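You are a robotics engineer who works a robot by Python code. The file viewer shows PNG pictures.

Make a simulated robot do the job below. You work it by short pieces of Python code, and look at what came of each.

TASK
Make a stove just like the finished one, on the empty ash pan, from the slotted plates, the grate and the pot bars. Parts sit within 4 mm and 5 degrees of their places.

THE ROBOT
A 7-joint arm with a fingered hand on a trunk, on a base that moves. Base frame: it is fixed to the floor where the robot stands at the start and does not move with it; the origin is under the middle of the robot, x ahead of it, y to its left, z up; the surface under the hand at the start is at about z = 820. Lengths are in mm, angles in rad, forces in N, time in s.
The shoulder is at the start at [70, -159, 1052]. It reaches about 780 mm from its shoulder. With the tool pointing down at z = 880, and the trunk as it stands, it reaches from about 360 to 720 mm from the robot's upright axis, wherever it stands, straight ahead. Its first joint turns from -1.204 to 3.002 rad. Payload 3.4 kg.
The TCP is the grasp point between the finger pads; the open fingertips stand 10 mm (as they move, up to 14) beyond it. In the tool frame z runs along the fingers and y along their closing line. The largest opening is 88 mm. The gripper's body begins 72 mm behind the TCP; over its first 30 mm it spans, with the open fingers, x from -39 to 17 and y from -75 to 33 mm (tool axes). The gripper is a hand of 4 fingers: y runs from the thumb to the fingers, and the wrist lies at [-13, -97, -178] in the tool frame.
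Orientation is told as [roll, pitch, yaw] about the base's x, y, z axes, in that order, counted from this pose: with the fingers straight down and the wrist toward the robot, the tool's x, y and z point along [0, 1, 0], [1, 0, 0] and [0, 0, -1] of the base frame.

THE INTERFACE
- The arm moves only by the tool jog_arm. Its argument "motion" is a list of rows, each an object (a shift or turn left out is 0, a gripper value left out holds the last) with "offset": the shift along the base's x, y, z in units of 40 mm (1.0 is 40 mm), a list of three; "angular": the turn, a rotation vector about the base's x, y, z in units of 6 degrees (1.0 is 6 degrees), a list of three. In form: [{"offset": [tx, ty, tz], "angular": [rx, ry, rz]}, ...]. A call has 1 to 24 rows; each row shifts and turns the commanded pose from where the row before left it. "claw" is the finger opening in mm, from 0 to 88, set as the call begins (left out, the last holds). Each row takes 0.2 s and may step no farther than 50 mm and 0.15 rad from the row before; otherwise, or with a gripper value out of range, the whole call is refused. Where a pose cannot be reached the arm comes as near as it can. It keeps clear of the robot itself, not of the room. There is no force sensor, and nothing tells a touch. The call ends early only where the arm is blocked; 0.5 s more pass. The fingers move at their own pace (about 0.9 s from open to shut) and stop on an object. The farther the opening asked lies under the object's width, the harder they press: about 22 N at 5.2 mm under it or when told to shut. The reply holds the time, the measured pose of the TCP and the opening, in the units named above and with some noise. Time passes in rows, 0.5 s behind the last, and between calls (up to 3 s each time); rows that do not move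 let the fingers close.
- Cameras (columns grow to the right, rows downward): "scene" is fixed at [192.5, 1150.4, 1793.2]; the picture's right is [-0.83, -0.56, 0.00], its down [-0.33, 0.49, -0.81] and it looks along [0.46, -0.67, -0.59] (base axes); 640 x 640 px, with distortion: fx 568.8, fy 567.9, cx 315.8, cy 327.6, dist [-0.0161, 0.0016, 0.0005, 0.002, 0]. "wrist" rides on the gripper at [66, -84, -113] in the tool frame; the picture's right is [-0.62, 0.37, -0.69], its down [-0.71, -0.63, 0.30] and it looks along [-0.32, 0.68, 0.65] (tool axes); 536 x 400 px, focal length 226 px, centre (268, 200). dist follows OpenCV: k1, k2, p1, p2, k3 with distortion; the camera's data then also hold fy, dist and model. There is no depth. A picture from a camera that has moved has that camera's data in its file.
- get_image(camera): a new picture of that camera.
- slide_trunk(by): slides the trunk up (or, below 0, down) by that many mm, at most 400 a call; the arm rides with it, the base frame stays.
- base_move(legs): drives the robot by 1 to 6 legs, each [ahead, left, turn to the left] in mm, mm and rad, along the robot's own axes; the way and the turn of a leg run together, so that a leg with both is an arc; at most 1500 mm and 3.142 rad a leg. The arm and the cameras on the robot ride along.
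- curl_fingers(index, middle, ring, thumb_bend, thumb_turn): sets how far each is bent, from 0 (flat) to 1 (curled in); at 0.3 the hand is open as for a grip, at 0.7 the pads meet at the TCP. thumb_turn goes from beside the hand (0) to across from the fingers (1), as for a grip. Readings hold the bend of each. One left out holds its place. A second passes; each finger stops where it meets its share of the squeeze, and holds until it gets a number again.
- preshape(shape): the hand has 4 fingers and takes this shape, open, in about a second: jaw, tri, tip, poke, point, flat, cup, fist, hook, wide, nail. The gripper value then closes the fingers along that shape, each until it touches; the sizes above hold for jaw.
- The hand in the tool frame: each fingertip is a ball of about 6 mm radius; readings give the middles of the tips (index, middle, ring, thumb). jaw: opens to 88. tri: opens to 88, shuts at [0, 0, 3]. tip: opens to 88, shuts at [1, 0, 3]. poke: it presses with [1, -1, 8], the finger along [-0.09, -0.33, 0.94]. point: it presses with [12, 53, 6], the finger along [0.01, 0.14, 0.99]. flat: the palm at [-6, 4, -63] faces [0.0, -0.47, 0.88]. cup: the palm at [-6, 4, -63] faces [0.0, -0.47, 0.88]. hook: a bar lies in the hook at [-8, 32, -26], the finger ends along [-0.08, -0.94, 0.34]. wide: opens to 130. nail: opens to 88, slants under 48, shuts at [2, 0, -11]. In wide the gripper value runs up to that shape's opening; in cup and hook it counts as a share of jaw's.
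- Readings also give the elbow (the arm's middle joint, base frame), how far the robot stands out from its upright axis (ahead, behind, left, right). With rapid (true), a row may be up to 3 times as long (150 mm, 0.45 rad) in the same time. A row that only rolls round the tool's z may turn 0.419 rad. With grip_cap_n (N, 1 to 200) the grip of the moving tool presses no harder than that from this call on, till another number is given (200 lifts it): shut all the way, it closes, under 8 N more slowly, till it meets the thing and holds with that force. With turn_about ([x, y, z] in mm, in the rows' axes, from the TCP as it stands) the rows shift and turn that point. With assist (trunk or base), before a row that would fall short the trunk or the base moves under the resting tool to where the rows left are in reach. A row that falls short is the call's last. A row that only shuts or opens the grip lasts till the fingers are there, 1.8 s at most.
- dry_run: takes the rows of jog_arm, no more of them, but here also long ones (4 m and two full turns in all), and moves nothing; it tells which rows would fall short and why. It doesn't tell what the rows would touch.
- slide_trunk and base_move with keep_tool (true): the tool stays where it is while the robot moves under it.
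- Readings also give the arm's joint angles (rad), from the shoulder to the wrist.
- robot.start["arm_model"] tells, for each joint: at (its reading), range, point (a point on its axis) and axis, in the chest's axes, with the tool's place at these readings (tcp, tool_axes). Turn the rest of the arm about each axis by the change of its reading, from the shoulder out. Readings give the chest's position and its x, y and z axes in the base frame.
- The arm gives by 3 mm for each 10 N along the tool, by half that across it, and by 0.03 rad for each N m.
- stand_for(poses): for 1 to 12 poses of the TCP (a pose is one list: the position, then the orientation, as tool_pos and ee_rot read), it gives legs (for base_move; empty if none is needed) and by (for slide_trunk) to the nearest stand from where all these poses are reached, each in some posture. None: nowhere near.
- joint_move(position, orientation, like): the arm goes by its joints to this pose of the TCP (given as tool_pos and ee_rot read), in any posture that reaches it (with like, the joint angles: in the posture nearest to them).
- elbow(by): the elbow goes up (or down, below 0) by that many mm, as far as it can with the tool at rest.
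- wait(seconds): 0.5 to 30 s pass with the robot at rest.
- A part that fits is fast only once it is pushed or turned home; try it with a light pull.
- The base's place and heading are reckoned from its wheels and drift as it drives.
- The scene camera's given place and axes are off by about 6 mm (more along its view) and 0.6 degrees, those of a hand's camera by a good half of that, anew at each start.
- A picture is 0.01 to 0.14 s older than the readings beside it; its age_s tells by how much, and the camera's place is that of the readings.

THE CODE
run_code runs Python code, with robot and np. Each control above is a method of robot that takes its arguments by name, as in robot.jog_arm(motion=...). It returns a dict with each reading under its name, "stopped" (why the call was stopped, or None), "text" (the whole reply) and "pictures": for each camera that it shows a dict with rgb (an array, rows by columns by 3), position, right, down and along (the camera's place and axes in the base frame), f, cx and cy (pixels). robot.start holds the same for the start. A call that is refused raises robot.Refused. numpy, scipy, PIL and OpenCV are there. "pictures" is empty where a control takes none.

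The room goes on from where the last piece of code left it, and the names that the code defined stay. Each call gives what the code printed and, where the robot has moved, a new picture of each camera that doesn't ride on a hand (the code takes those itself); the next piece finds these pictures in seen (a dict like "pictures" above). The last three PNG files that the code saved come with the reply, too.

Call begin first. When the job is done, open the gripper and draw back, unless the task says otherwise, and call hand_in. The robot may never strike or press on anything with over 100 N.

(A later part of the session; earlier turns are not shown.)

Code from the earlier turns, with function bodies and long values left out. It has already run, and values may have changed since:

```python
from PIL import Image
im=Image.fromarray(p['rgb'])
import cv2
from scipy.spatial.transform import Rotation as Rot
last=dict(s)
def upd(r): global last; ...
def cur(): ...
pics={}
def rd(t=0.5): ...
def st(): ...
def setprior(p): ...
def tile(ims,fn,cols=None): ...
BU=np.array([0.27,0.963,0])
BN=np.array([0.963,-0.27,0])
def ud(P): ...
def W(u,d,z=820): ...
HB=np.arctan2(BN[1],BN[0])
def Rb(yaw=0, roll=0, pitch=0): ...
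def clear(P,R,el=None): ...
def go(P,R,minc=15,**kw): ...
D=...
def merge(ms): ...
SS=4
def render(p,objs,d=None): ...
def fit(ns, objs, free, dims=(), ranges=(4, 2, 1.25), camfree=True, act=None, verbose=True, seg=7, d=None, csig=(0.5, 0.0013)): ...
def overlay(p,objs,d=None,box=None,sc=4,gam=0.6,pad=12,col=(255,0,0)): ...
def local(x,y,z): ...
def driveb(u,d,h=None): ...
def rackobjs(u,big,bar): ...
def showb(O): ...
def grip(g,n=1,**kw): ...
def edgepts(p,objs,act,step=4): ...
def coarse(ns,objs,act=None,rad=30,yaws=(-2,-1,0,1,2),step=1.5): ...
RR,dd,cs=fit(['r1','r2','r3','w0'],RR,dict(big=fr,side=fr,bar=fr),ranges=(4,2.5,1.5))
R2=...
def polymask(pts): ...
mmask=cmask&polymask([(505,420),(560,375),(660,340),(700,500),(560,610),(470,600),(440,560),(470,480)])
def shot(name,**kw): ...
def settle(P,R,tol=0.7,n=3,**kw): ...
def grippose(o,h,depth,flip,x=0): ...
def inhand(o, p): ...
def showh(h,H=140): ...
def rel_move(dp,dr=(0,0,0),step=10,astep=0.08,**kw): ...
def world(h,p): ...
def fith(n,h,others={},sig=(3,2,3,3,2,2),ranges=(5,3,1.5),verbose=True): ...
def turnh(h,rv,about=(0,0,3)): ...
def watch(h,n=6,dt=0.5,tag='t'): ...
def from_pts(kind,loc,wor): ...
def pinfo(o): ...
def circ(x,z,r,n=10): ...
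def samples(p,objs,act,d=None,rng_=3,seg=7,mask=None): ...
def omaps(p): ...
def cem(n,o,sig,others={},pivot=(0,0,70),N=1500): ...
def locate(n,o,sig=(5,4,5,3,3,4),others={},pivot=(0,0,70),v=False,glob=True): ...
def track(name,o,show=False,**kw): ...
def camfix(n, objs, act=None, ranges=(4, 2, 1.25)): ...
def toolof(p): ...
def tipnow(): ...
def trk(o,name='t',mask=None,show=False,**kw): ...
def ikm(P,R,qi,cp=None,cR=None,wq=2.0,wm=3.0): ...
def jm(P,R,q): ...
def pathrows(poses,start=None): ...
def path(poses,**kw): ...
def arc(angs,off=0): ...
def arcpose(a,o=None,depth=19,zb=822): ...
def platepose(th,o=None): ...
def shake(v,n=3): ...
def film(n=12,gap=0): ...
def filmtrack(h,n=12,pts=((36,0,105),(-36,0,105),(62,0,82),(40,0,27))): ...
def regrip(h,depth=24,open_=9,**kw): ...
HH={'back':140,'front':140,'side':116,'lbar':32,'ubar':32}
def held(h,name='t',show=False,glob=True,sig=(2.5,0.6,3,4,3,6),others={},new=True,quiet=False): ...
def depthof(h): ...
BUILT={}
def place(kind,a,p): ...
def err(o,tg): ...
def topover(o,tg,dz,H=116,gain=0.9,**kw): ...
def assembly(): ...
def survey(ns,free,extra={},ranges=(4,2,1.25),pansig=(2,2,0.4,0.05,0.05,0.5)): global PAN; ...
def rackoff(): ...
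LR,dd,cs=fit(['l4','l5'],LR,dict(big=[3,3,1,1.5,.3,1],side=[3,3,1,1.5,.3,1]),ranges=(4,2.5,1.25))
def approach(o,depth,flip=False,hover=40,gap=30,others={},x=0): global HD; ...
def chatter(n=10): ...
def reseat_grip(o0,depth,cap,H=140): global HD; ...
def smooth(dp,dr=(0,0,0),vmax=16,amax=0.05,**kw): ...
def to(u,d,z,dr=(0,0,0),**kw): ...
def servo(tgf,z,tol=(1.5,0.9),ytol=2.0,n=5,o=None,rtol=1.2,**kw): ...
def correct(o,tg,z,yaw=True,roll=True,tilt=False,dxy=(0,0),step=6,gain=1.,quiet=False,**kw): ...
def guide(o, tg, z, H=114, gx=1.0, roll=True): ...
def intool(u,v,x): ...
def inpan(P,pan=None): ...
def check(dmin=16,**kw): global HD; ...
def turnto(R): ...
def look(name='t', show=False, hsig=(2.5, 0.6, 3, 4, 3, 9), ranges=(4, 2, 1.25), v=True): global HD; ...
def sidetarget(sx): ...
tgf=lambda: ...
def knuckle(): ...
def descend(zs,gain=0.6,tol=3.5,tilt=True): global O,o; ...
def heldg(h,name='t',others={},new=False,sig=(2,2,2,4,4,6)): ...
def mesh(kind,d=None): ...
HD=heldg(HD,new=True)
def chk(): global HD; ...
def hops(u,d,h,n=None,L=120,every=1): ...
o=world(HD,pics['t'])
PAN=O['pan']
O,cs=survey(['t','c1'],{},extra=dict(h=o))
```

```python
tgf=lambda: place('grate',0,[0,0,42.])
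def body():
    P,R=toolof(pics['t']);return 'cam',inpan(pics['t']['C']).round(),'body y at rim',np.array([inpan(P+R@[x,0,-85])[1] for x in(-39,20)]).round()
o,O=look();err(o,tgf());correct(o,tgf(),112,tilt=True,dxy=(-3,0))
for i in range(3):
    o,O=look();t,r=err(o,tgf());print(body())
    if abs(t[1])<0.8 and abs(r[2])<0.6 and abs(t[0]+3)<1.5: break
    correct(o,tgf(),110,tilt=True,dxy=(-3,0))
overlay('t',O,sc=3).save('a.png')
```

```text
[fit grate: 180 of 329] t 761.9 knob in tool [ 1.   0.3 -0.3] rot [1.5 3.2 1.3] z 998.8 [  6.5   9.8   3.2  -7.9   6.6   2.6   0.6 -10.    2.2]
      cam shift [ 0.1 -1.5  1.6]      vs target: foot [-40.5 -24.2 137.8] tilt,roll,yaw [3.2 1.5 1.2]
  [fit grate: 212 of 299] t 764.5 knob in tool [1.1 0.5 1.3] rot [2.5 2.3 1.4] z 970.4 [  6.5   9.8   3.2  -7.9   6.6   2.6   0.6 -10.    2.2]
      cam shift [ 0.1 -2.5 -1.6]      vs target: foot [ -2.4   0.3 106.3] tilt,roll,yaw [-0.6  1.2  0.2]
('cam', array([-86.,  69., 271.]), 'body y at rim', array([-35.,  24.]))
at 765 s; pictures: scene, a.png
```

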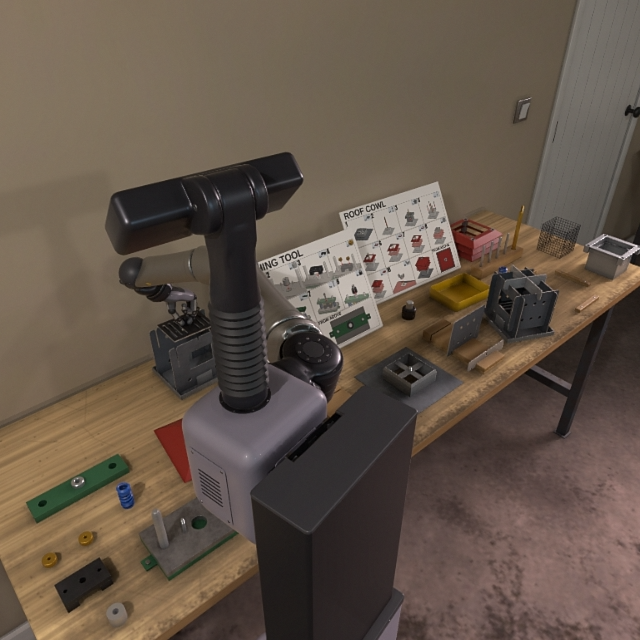

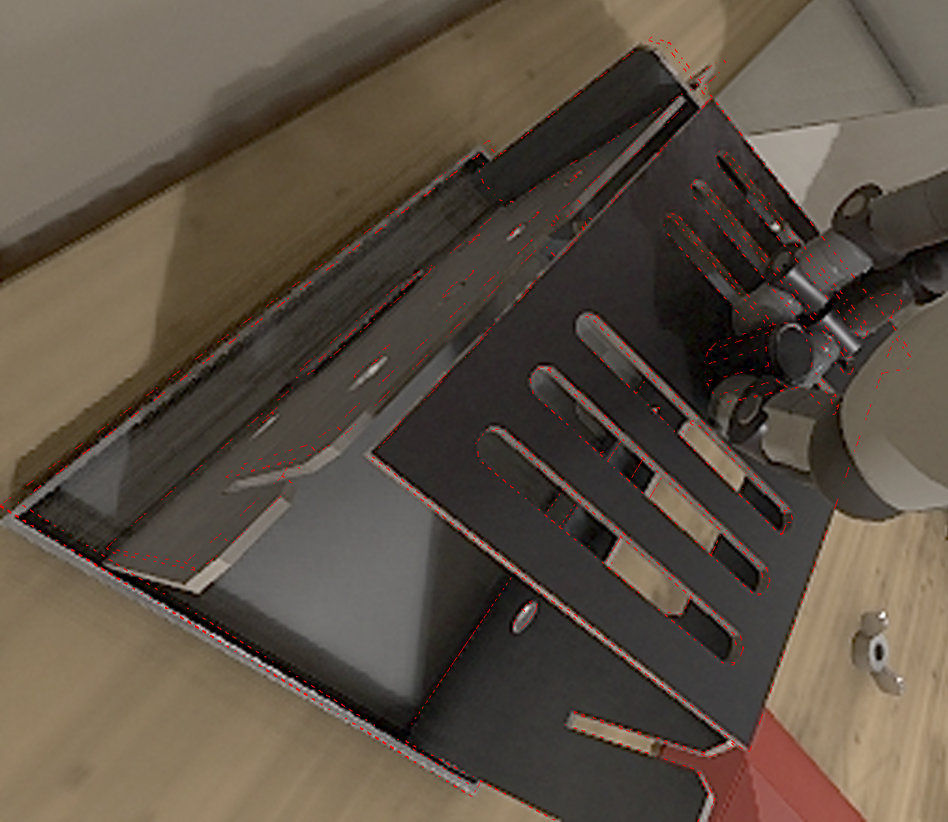

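```python
def rigidfit(ns,extra_h=None,ranges=(5,3,2,1.25),sig=(3,3,0.5,0.05,0.05,1)):
    # fit the whole assembly as one body
    global PAN
    ms=[mesh('pan')]
    for k,(kk,R,t) in BUILT.items():
        V,E,Fs=mesh(kk);ms.append((V@R.T+t,E,Fs))
    EXTRA['asm']=merge(ms)
    cs=[]
    for n in ns:
        p=dict(pics[n])
        if extra_h is not None:
            ID,_=render(p,[world(extra_h,p)]);m=cv2.dilate((ID[SS//2::SS,SS//2::SS]>0).astype(np.uint8),np.ones((3,3),np.uint8));p['mask']=p['mask']&((1-m)*255).astype(np.uint8)
        cs.append(p)
    O,dd,cs=fit(cs,dict(a=('asm',PAN[1],PAN[2])),dict(a=list(sig)),ranges=ranges,seg=5)
    PAN=('pan',O['a'][1],O['a'][2]);print('pan',PAN[2],ud(PAN[2]),np.degrees(np.arctan2(PAN[1][1,0],PAN[1][0,0])).round(2));return cs
EXTRA={};mesh2=mesh
def mesh(kind,d=None): return EXTRA[kind] if kind in EXTRA else mesh2(kind,d)
setprior(pics['t'])
cs=rigidfit(['c1','t'],HD)
for c,n in zip(cs,['c1','t']): print(c['C']-pics[n]['C'])
tile([overlay(c,dict(assembly(),h=world(HD,c)),sc=3) for c in cs],'a.png')
```

```text
n [284, 367] med 0.23 inl 0.73
   a d [-1.7  -0.98 -0.68  0.01 -0.05  0.83] sd [0.41 0.41 0.3  0.04 0.04 0.06]
pan [1131.12  355.4   819.53] [647.65 581.31] -107.48
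[-0.85  1.18  0.57]
[ 0.86 -1.24  0.1 ]
at 765 s; pictures: a.png
```

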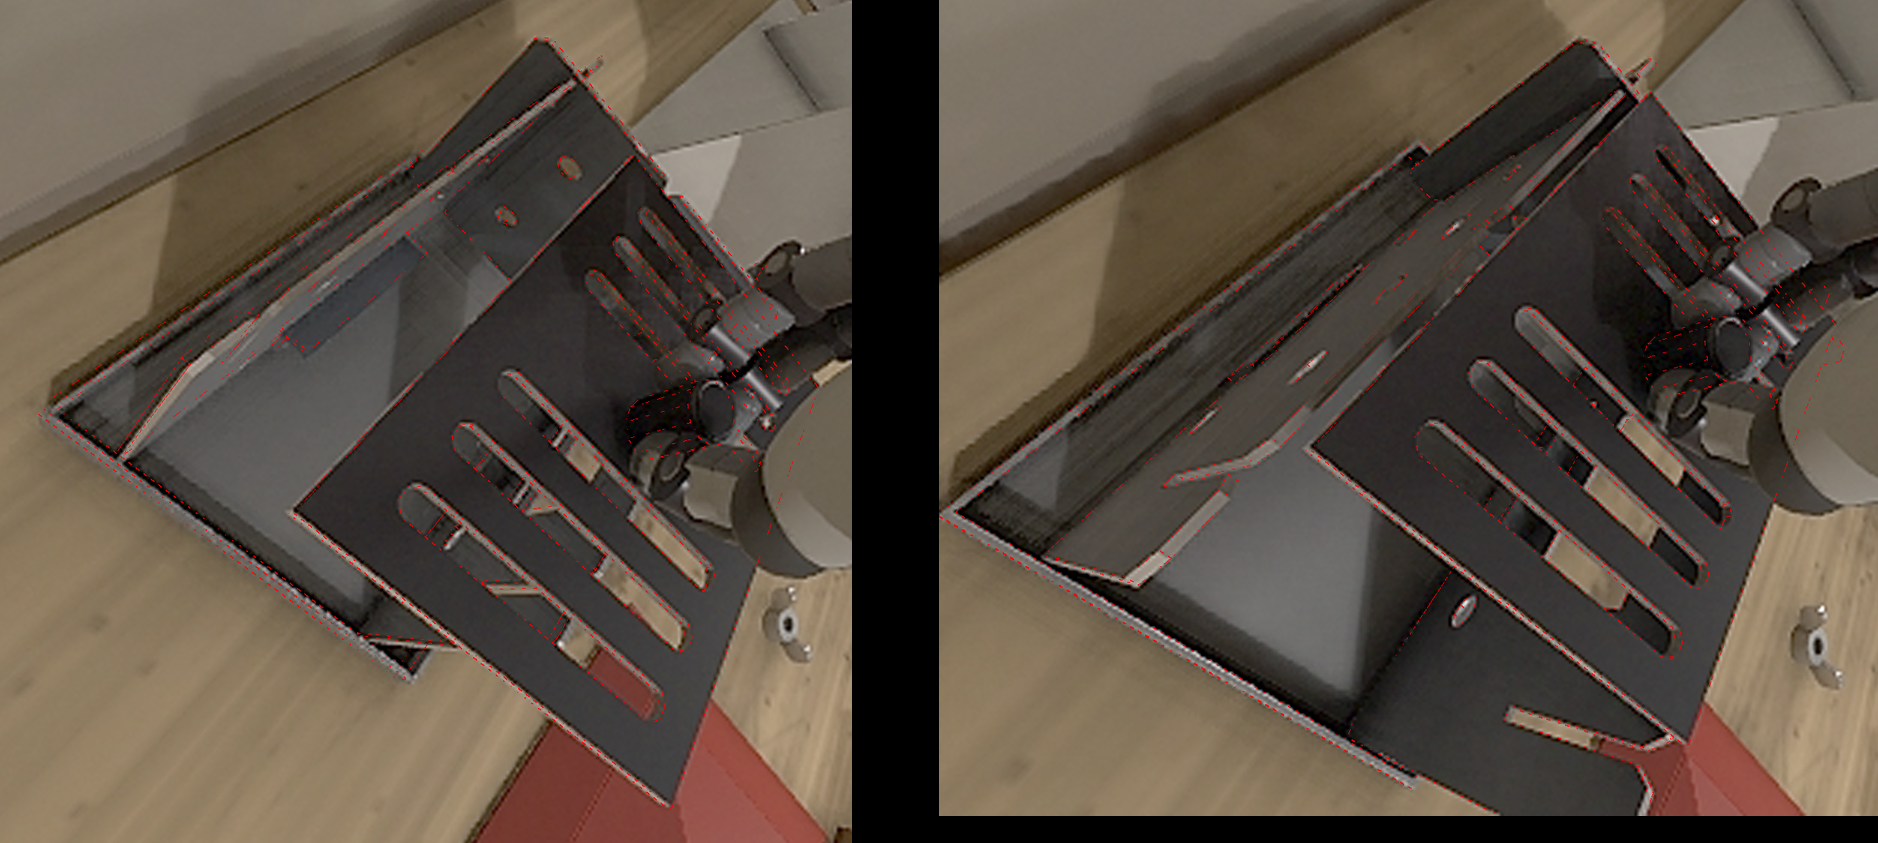

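```python
pics['t']['C'],pics['t']['R']=cs[1]['C'],cs[1]['R'];o=world(HD,pics['t']);err(o,tgf());HG=HD
def lookg():
    global HD
    o,O=look(ranges=(5,3,2,1.25));dv=np.linalg.norm(HD[2]-HG[2]);da=np.degrees(np.linalg.norm(Rot.from_matrix(HD[1]@HG[1].T).as_rotvec()))
    t,r=err(o,tgf());print('      moved in hand',dv.round(1),da.round(1),body());return o,O,t,r,dv,da
for z in(105,92,72):
    correct(o,tgf(),z,tilt=False,roll=False,dxy=(-2,0),step=4);o,O,t,r,dv,da=lookg()
    if da>3 or abs(t[1])>2: break
overlay('t',O,sc=3).save('a.png')
```

```text
vs target: foot [ -1.9   1.3 109. ] tilt,roll,yaw [-0.6  1.  -0.9]
  [fit grate: 203 of 297] t 765.9 knob in tool [1.2 0.4 1.2] rot [3.  2.6 1.4] z 966.2 [  6.5   9.8   3.2  -7.9   6.6   2.6   0.6 -10.    2.2]
      cam shift [-0.1 -2.1  0.2]      vs target: foot [ -2.3   0.2 104.8] tilt,roll,yaw [-0.4  1.7 -0.3]
      moved in hand 0.2 0.6 ('cam', array([-85.,  69., 269.]), 'body y at rim', array([-35.,  24.]))
  [fit grate: 155 of 283] t 767.6 knob in tool [3.7 0.7 1.7] rot [1.7 2.2 1.5] z 953.7 [  6.5   9.8   3.2  -7.9   6.6   2.6   0.6 -10.    2.2]
      cam shift [-0.1 -4.3  1.6]      vs target: foot [-2.2  2.2 92.4] tilt,roll,yaw [-1.   1.4 -0. ]
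      moved in hand 2.6 0.8 ('cam', array([-84.,  69., 259.]), 'body y at rim', array([-35.,  24.]))
at 768 s; pictures: scene, a.png
```

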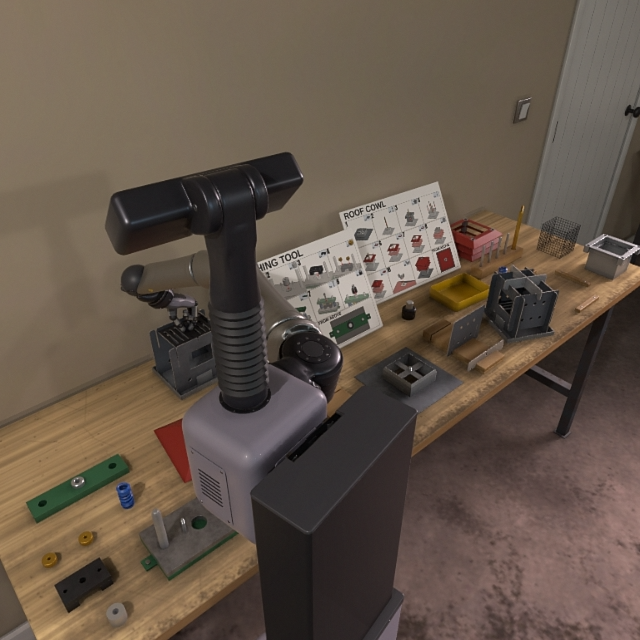

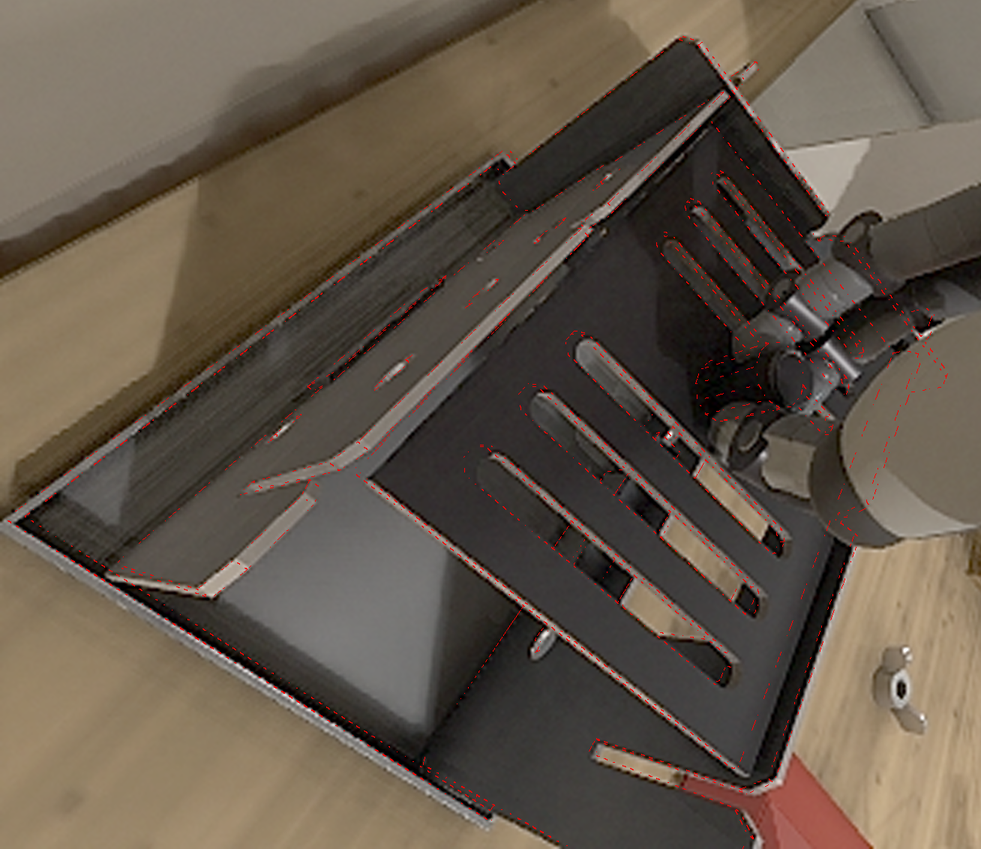

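```python
HD=HG;COFF=np.array([0.5,-1.7,0.1])
def lookr(show=False):
    p=shot('t',save=show);p['mask']=mmask;p['C']=p['C']+COFF;o=world(HG,p);t,r=err(o,tgf());print('      ',body(),last['fingertips'][0],last['fingertips'][3]);return o,dict(assembly(),h=o)
o,O=lookr()
for z in(60,28):
    correct(o,tgf(),z,roll=False,yaw=False,dxy=(-1,0),step=5);o,O=lookr()
overlay('t',O,sc=2,box=(0,0,536,400)).save('a.png')
Image.fromarray(robot.get_image(camera='scene')['pictures']['scene']['rgb']).crop((100,260,260,420)).resize((960,960),Image.LANCZOS).save('b.png')
```

```text
vs target: foot [-2.6  0.  93. ] tilt,roll,yaw [-0.9  1.1  0.5]
       ('cam', array([-87.,  69., 257.]), 'body y at rim', array([-35.,  24.])) [6.5, 9.8, 3.2] [0.6, -10.0, 2.2]
      vs target: foot [-0.5 -0.5 59.6] tilt,roll,yaw [-0.9  1.2  0.5]
       ('cam', array([-85.,  68., 224.]), 'body y at rim', array([-36.,  23.])) [6.5, 9.8, 3.2] [0.6, -10.0, 2.2]
      vs target: foot [-0.6  1.  28.6] tilt,roll,yaw [-0.9  1.2  0.5]
       ('cam', array([-85.,  70., 193.]), 'body y at rim', array([-34.,  25.])) [6.5, 9.8, 3.2] [0.6, -10.0, 2.2]
at 773 s; pictures: scene, a.png, b.png
```

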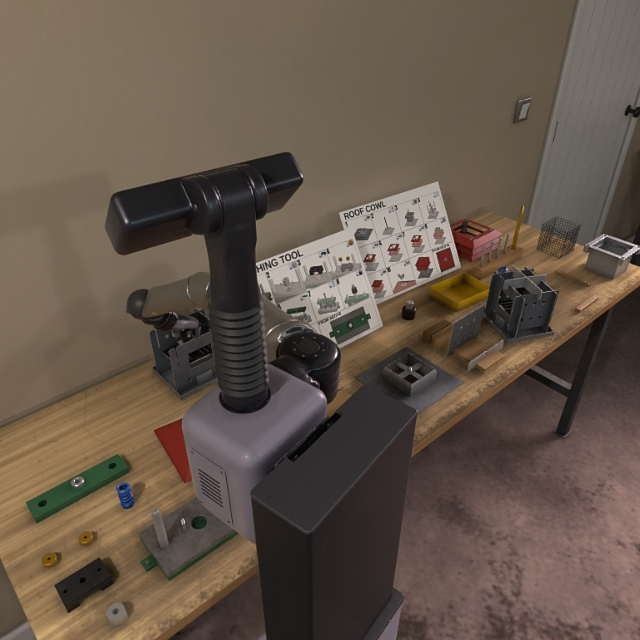

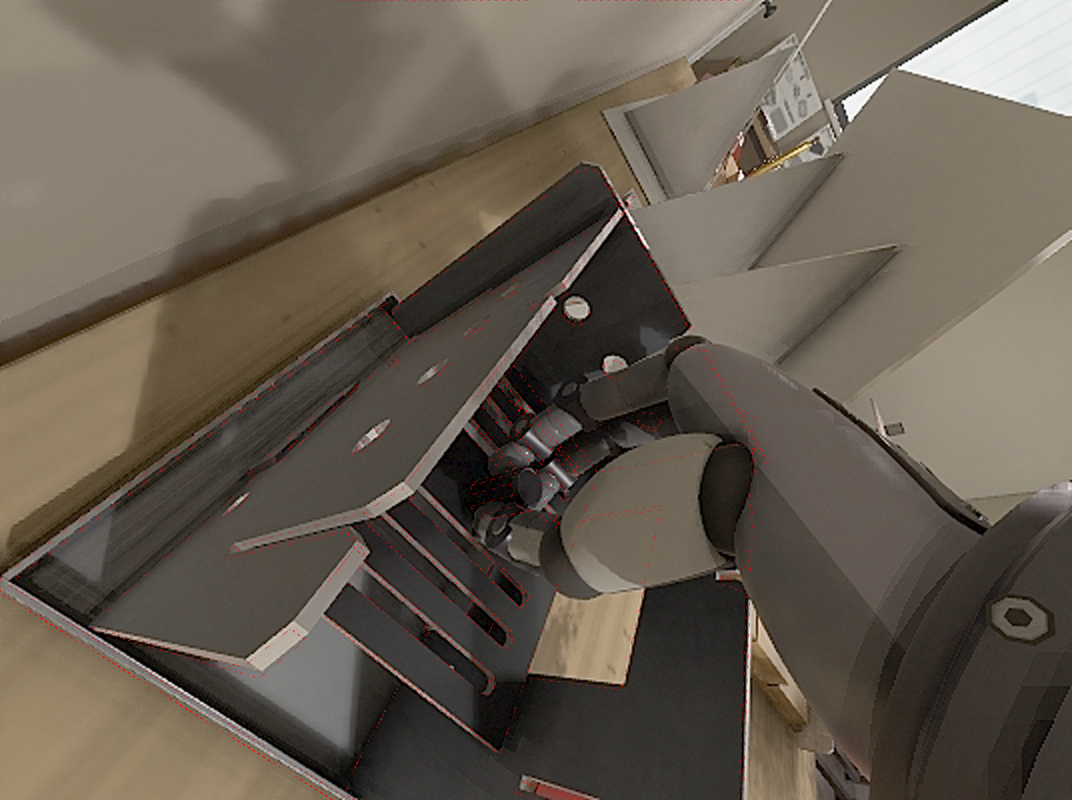

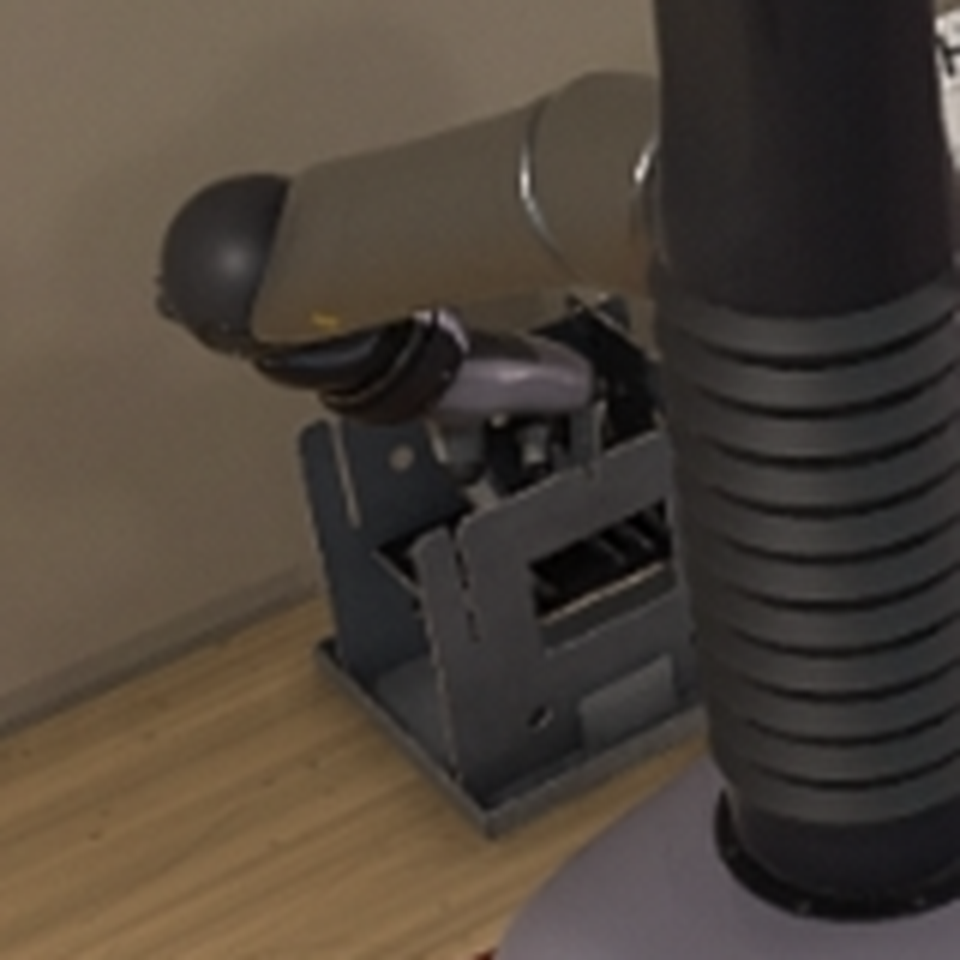

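```python
import inspect
o,O=lookr()
print(err(o,tgf()))
```

```text
      vs target: foot [-0.6  1.  28.7] tilt,roll,yaw [-0.9  1.2  0.5]
       ('cam', array([-85.,  70., 193.]), 'body y at rim', array([-34.,  25.])) [6.5, 9.8, 3.2] [0.6, -10.0, 2.2]
      vs target: foot [-0.6  1.  28.7] tilt,roll,yaw [-0.9  1.2  0.5]
(array([-0.56,  1.02, 28.72]), array([-0.87,  1.17,  0.48]))
at 773 s; pictures: scene
```

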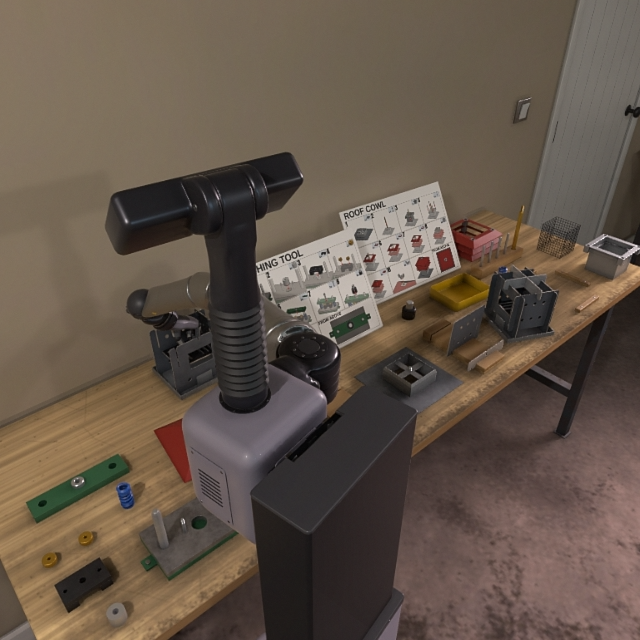

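```python
correct(o,tgf(),13,roll=False,yaw=False,dxy=(0,0),step=3); o,O=lookr()
overlay(pics['t'],O,sc=2)
```

```text
      vs target: foot [ 0.3 -0.5 12.8] tilt,roll,yaw [-0.9  1.2  0.5]
       ('cam', array([-84.,  68., 177.]), 'body y at rim', array([-36.,  23.])) [6.5, 9.8, 3.2] [0.6, -10.0, 2.2]
at 775 s; pictures: scene
```

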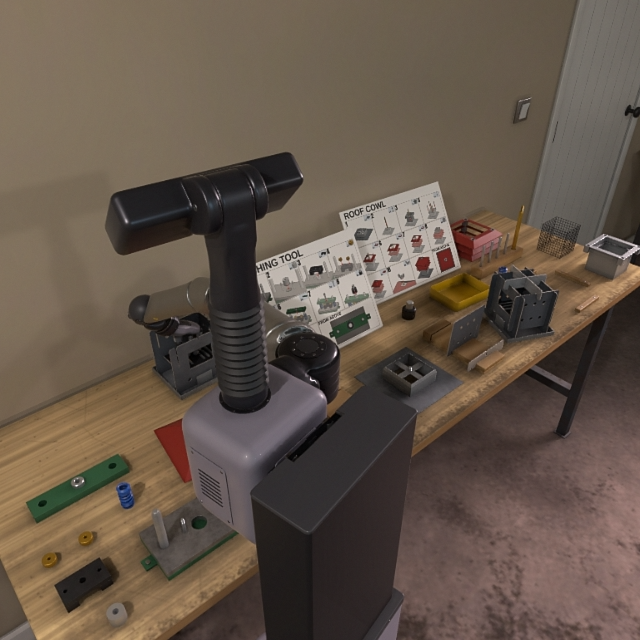

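```python
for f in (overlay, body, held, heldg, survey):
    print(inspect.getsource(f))
im=overlay(pics['t'],list(O.values()),sc=2)
print(type(im))
```

```text
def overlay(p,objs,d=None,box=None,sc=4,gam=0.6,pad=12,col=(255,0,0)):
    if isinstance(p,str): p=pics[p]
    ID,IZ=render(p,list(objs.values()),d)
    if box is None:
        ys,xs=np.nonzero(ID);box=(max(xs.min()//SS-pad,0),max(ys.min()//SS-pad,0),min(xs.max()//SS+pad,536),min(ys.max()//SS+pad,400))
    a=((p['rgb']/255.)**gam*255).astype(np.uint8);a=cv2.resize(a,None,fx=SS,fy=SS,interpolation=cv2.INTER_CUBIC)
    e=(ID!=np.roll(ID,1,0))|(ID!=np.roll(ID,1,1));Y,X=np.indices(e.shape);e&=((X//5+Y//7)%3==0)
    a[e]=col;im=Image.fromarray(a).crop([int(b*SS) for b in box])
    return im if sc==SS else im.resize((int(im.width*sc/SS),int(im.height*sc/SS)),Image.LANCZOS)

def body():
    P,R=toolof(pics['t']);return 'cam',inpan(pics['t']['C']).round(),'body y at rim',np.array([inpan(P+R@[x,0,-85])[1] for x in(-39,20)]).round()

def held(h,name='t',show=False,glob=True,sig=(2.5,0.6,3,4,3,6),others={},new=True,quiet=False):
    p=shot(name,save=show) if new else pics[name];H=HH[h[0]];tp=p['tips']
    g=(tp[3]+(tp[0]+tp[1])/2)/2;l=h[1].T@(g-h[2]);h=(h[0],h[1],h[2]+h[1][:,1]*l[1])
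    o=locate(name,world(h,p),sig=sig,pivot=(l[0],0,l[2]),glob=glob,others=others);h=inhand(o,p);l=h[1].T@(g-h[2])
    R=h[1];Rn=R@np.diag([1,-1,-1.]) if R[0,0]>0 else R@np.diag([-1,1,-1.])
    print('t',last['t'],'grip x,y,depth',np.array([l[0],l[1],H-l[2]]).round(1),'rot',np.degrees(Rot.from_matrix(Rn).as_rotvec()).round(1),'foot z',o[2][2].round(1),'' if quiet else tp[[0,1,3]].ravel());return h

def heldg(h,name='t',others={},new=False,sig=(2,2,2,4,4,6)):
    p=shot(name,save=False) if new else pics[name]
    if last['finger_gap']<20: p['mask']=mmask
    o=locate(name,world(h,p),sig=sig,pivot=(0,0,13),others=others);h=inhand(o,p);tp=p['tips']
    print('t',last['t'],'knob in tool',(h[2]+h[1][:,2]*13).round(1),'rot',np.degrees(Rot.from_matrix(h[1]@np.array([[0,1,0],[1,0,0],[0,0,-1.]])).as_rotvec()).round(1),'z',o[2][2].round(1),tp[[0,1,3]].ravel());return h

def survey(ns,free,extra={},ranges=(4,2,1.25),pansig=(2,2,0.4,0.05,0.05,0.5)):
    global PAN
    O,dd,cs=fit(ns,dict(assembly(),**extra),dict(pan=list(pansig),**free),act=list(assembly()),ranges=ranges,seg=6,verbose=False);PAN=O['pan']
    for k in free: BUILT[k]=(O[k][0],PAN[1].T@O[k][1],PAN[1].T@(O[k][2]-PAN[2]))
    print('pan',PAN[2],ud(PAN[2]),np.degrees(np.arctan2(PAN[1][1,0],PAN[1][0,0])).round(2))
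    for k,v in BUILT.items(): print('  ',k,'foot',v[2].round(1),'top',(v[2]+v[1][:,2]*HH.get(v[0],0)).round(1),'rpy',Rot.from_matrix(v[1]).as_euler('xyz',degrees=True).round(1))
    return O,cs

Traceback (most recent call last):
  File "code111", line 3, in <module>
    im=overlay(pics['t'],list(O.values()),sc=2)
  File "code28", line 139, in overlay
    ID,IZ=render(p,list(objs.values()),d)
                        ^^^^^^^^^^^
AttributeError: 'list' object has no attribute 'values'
at 775 s; pictures: none, as the robot has not moved
```

```python
overlay(pics['t'],O,sc=2,box=(0,0,536,400)).save('o.png')
```

```text
at 775 s; pictures: o.png
```

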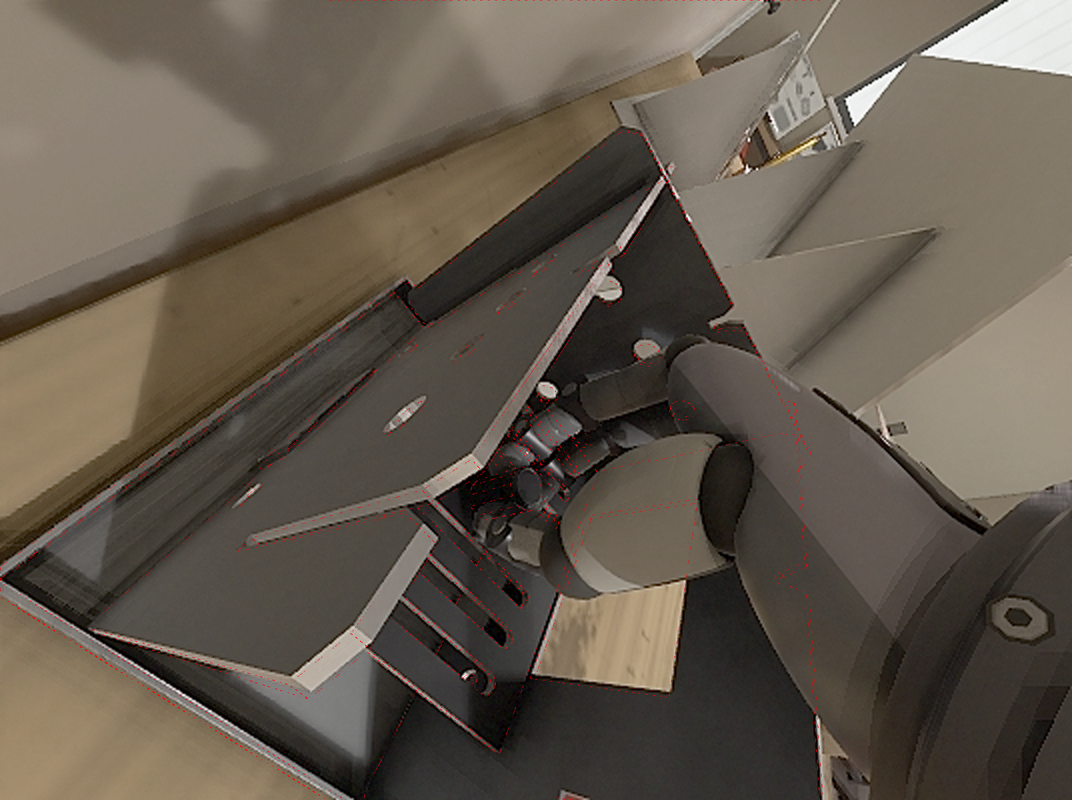

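```python
correct(o,tgf(),5,roll=False,yaw=False,dxy=(0,0),step=2.5); o,O=lookr()
a=overlay(pics['t'],O,sc=2,box=(0,40,400,400))
correct(o,tgf(),1.5,roll=False,yaw=False,dxy=(0,0),step=2); o,O=lookr()
b=overlay(pics['t'],O,sc=2,box=(0,40,400,400))
tile([a,b],'o.png')
```

```text
vs target: foot [-0.6 -0.3  4.8] tilt,roll,yaw [-0.9  1.2  0.5]
       ('cam', array([-85.,  68., 169.]), 'body y at rim', array([-35.,  24.])) [7.4, 9.0, 2.9] [0.6, -10.0, 2.2]
      vs target: foot [0.2 0.3 1.2] tilt,roll,yaw [-0.7  1.2  0.5]
       ('cam', array([-84.,  68., 166.]), 'body y at rim', array([-35.,  24.])) [7.4, 9.0, 2.9] [0.6, -10.0, 2.2]
at 779 s; pictures: scene, o.png
```

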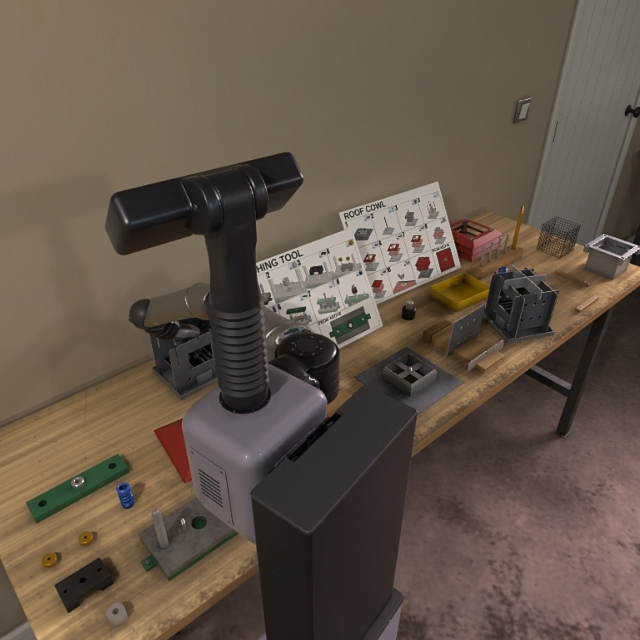

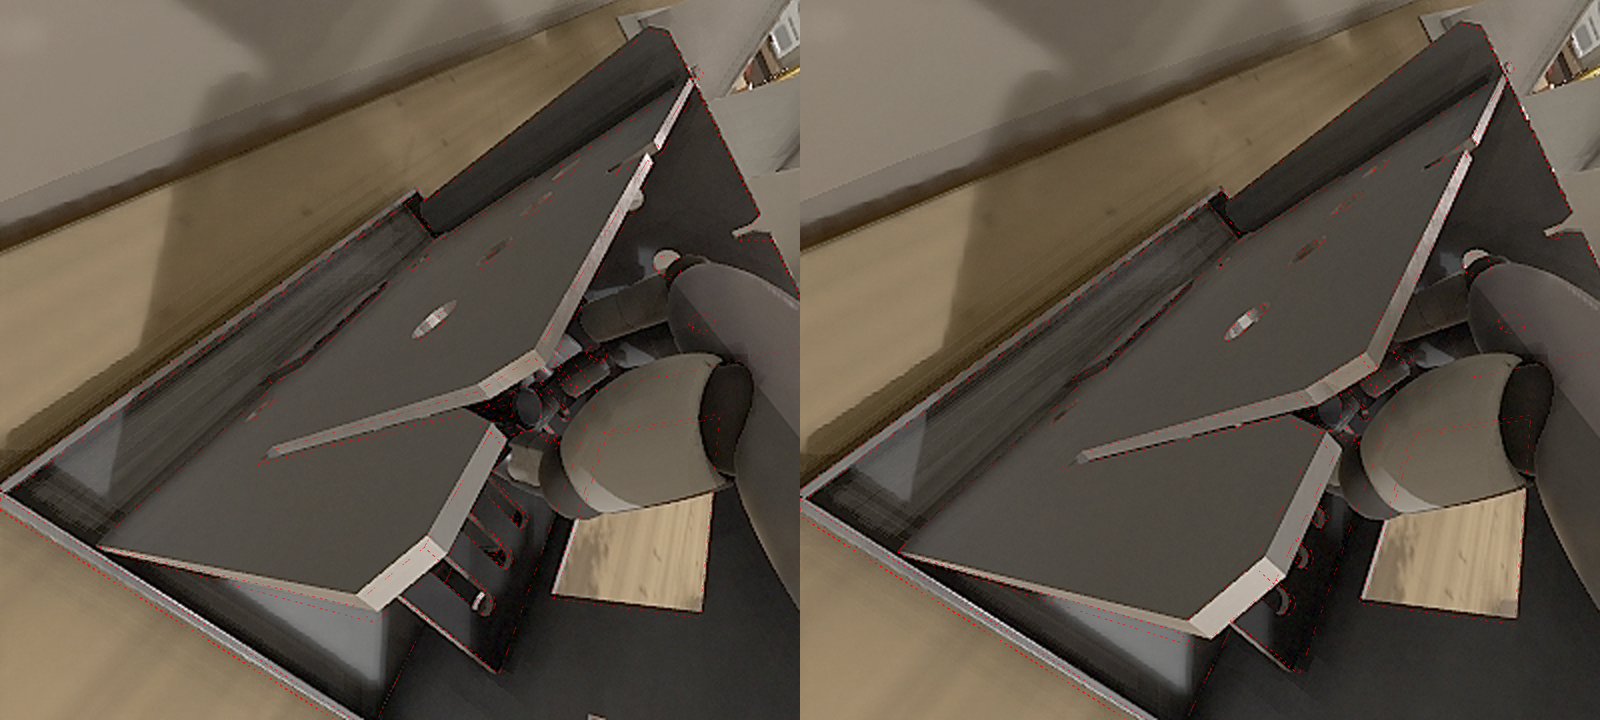

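```python
correct(o,tgf(),-0.3,roll=False,yaw=False,dxy=(0,0),step=2); o,O=lookr()
a=overlay(pics['t'],O,sc=2,box=(0,40,400,400))
grip(28)
p=shot('g0',save=False)
rel_move([0,0,30],step=6);p=shot('g1',save=False)
b=overlay(pics['g1'],O,sc=2,box=(0,40,400,400))
tile([a,b],'o.png');print(last['fingertips'])
```

```text
vs target: foot [0.2 0.5 1.1] tilt,roll,yaw [-0.8  1.2  0.6]
       ('cam', array([-84.,  69., 165.]), 'body y at rim', array([-35.,  24.])) [7.4, 9.0, 2.9] [0.6, -10.0, 2.2]
gap 27.1 bend [0.57, 0.57, 0.96, 0.58, 1.0] tips [[6.7, 20.6, 2.9], [-6.2, 20.3, 2.4], [-20.7, -4.9, -48.2], [-0.7, -20.3, 2.7]]
[[6.7, 20.6, 2.9], [-6.2, 20.3, 2.4], [-20.6, -5.4, -47.0], [0.2, -20.3, 4.6]]
at 783 s; pictures: scene, o.png
```

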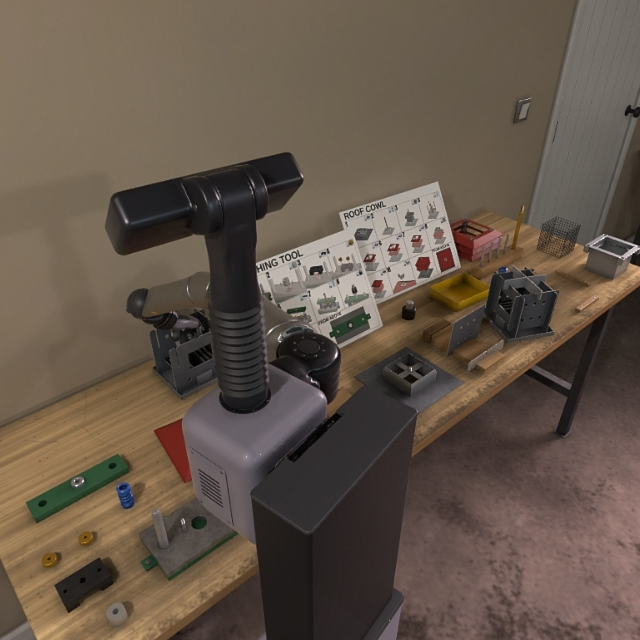

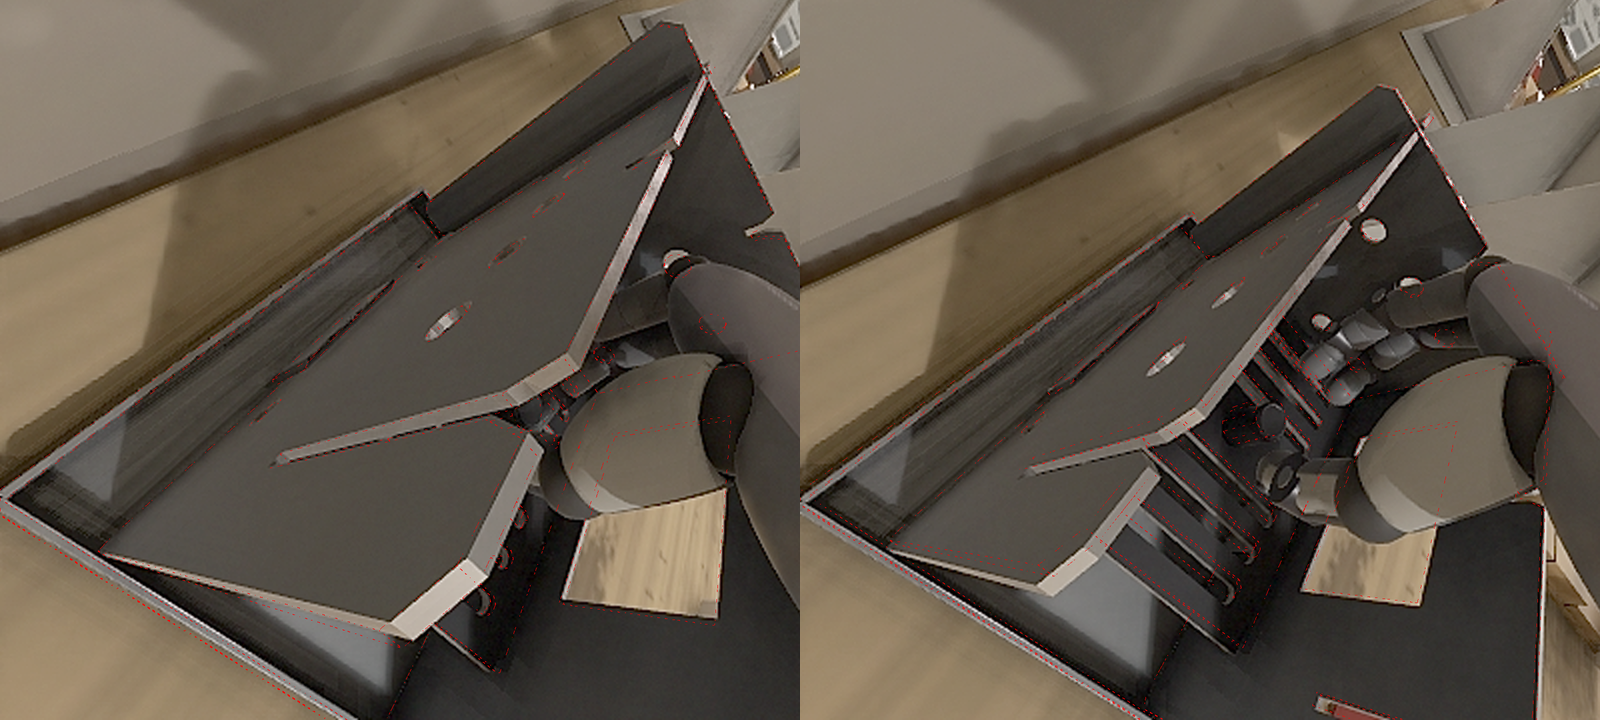

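```python
BUILT['grate']=('grate',np.eye(3),np.array([0,0,42.]))
rel_move([0,0,35],step=8);shot('g2',save=False)
rel_move([0,0,45],step=10);shot('g3',save=False)
grip(40,grip_cap_n=200)
rel_move([0,0,25],step=10);shot('g4',save=False)
rel_move(PAN[1]@[0,-45,0],step=12);shot('g5',save=False)
rel_move(PAN[1]@[-40,-30,0],step=12);shot('g6',save=False)
pf=[1,.7,.7,2,.5,1]
O,cs=survey(['g1','g2','g3','g4','g5','g6'],dict(grate=[2,2,1,1,1,2],back=pf,front=pf,sideR=pf))
tile([overlay(cs[i],O,sc=2,box=(0,60,400,400)) for i in(2,5)],'o.png')
```

```text
gap 38.8 bend [0.52, 0.52, 0.95, 0.53, 1.0] tips [[6.8, 26.1, 3.5], [-6.4, 26.4, 2.3], [-20.6, -5.4, -47.0], [-0.2, -25.4, 3.3]]
pan [1130.99  355.71  819.91] [647.92 581.1 ] -107.1
   back foot [-0.  49.8  1.2] top [ -0.2  50.4 141.2] rpy [  0.2   0.1 179.7]
   front foot [ -0.3 -49.9   1.3] top [ -0.5 -49.8 141.3] rpy [-0.  -0.1  0.4]
   sideR foot [61.7  0.1 25.3] top [ 61.9   0.3 141.3] rpy [ -0.1  -0.1 -89.8]
   grate foot [-0.7  0.4 42. ] top [-0.7  0.4 42. ] rpy [ 0.  -0.3 -1. ]
at 793 s; pictures: scene, o.png
```

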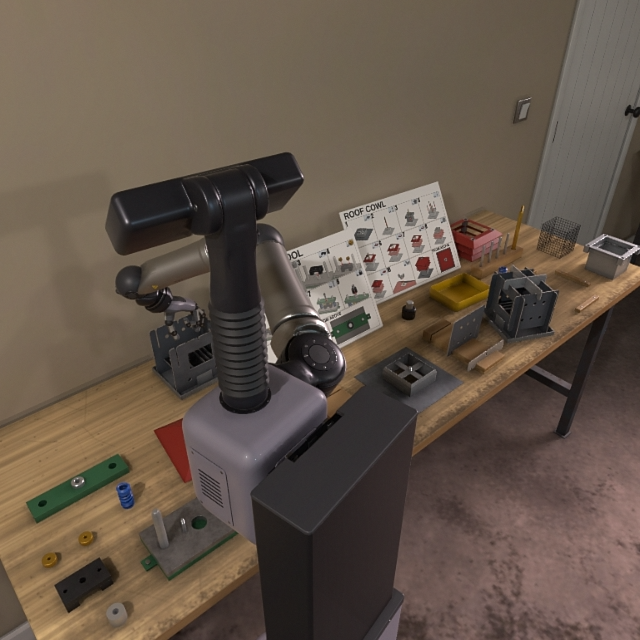

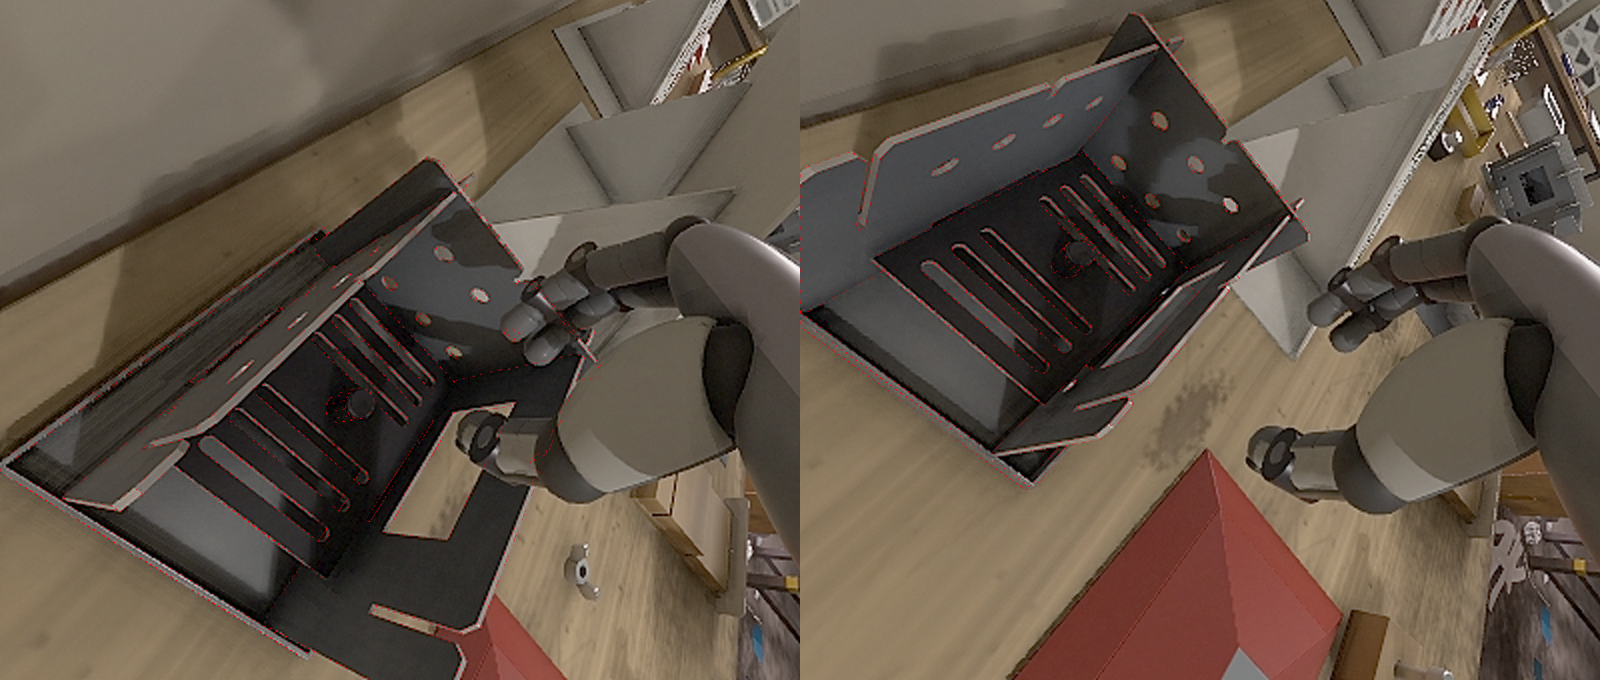

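```python
print(ud(cur()[0]),cur()[0][2],ud(last['robot x, y, heading'][:2]),np.degrees(last['robot x, y, heading'][2]-HB),last['joint angles'],last['elbow'],ud(last['elbow']))
print({k:(v[0],ud(v[2]).round(1),v[2][2].round(1)) for k,v in R2.items()})
print({k:(v[0],ud(v[2]).round(1),v[2][2].round(1)) for k,v in RR.items()})
print({k:(v[0],ud(v[2]).round(1),v[2][2].round(1)) for k,v in LR.items()})
print(turnto(Rb(0)),D,HH)
```

```text
[691.58 504.58] 1013.0 [873.84 -57.15] 9.76064105547857 [2.042, 0.607, 0.785, 1.44, 1.611, 1.679, -0.771] [835.8, 415.3, 1292.7] [625.6  280.74]
{'big': ('back', array([ 23.2, 241.7]), np.float64(826.9)), 'side': ('side', array([ 25.5, 166.5]), np.float64(827.7)), 'bar': ('lbar', array([29.2, 92.6]), np.float64(820.9))}
{'big': ('back', array([ 43. , 232.5]), np.float64(826.5)), 'side': ('side', array([ 43.7, 158. ]), np.float64(834.4)), 'bar': ('lbar', array([45.8, 84.4]), np.float64(820.9))}
{'big': ('front', array([476.5, 241.7]), np.float64(826.9)), 'side': ('side', array([478.2, 166.7]), np.float64(826.9)), 'bar': ('ubar', array([479.4,  90.7]), np.float64(826.8))}
[ 3.05 -2.3  89.89] {'t': 2.0, 'sw': 3.1, 'cm': 3, 'cd': 6, 'cc': 4, 'FBw': 80.0, 'FBh': 140, 'FBs': 62.0, 'FBsd': 60, 'nd': 8, 'Sw': 68.0, 'Sh': 116, 'Ss': 50.0, 'Ssd': 56, 'Lw': 78, 'Uw': 66, 'Bh': 32.0, 'Bn': 8, 'Bc': 16.0, 'Pw': 83.0, 'Pd': 75.0, 'Ph': 14, 'Pt': 2, 'Pf': 2, 'Cw': 22.0, 'Ch': 30.0, 'Co': 4.0, 'Ci': 2.0, 'Cy': 50.0, 'winw': 34, 'win0': 56, 'win1': 106, 'Gw': 57, 'Gd': 46, 'Gt': 2.0, 'Kr': 7.0, 'Kh': 22.0, 'Lgw': 29.8, 'Lgd': 11.8, 'Lg0': 37, 'Lg1': 40.1, 'FBcb': 4, 'hr': 4.8, 'bh1': 105.0, 'bh0': 27, 'sh1': 82, 'sh0': 32, 'shx': 28.0, 'gx0': 17.0, 'gdx': 14.0, 'gsw': 3.05, 'gsl': 35} {'back': 140, 'front': 140, 'side': 116, 'lbar': 32, 'ubar': 32}
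at 793 s; pictures: none, as the robot has not moved
```

```python
rel_move([0,0,25],step=12)
go(W(735,440,1040),Rb(-45),step=25)
go(W(740,420,1040),Rb(0),step=25)
driveb(850,-190,0)
print(ud(cur()[0]),cur()[0][2],last['joint angles'],clear(*cur(),last['elbow']),ud(last['elbow']),turnto(Rb(0)))
```

```text
at [1021.3  475.4 1040. ] [  0.06   0.06 -60.79] err [-2.37  2.36  0.  ] [-0.08  0.02  0.13] gap 38.9
   clear {'card': 129, 'wall': 202, 'bench': 210} q [2.33, 0.873, 0.744, 2.101, 1.29, 1.466, -1.059]
at [1000.5  490.1 1039.5] [ -0.17  -0.17 -15.58] err [ 0.52 -2.12  0.5 ] [ 0.21  0.12 -0.08] gap 38.9
   clear {'card': 159, 'wall': 209, 'bench': 209} q [2.506, 1.218, 0.618, 2.304, 1.11, 1.11, -1.827]
q [2.506, 1.216, 0.618, 2.304, 1.11, 1.11, -1.826] elbow [481.7, 313.9, 1276.1] chest [441.7, 754.5, 1201.1] base [441.7, 756.3, -0.273]
tool [820.0, 435.2, 1039.6] [ -0.17   0.   -25.15]
[640.5  260.16] 1039.6 [2.506, 1.216, 0.618, 2.304, 1.11, 1.11, -1.826] {'card': 202, 'wall': 370, 'bench': 210} [432.34 -32.88] [ 0.16 -0.06  9.49]
at 801 s; pictures: scene
```

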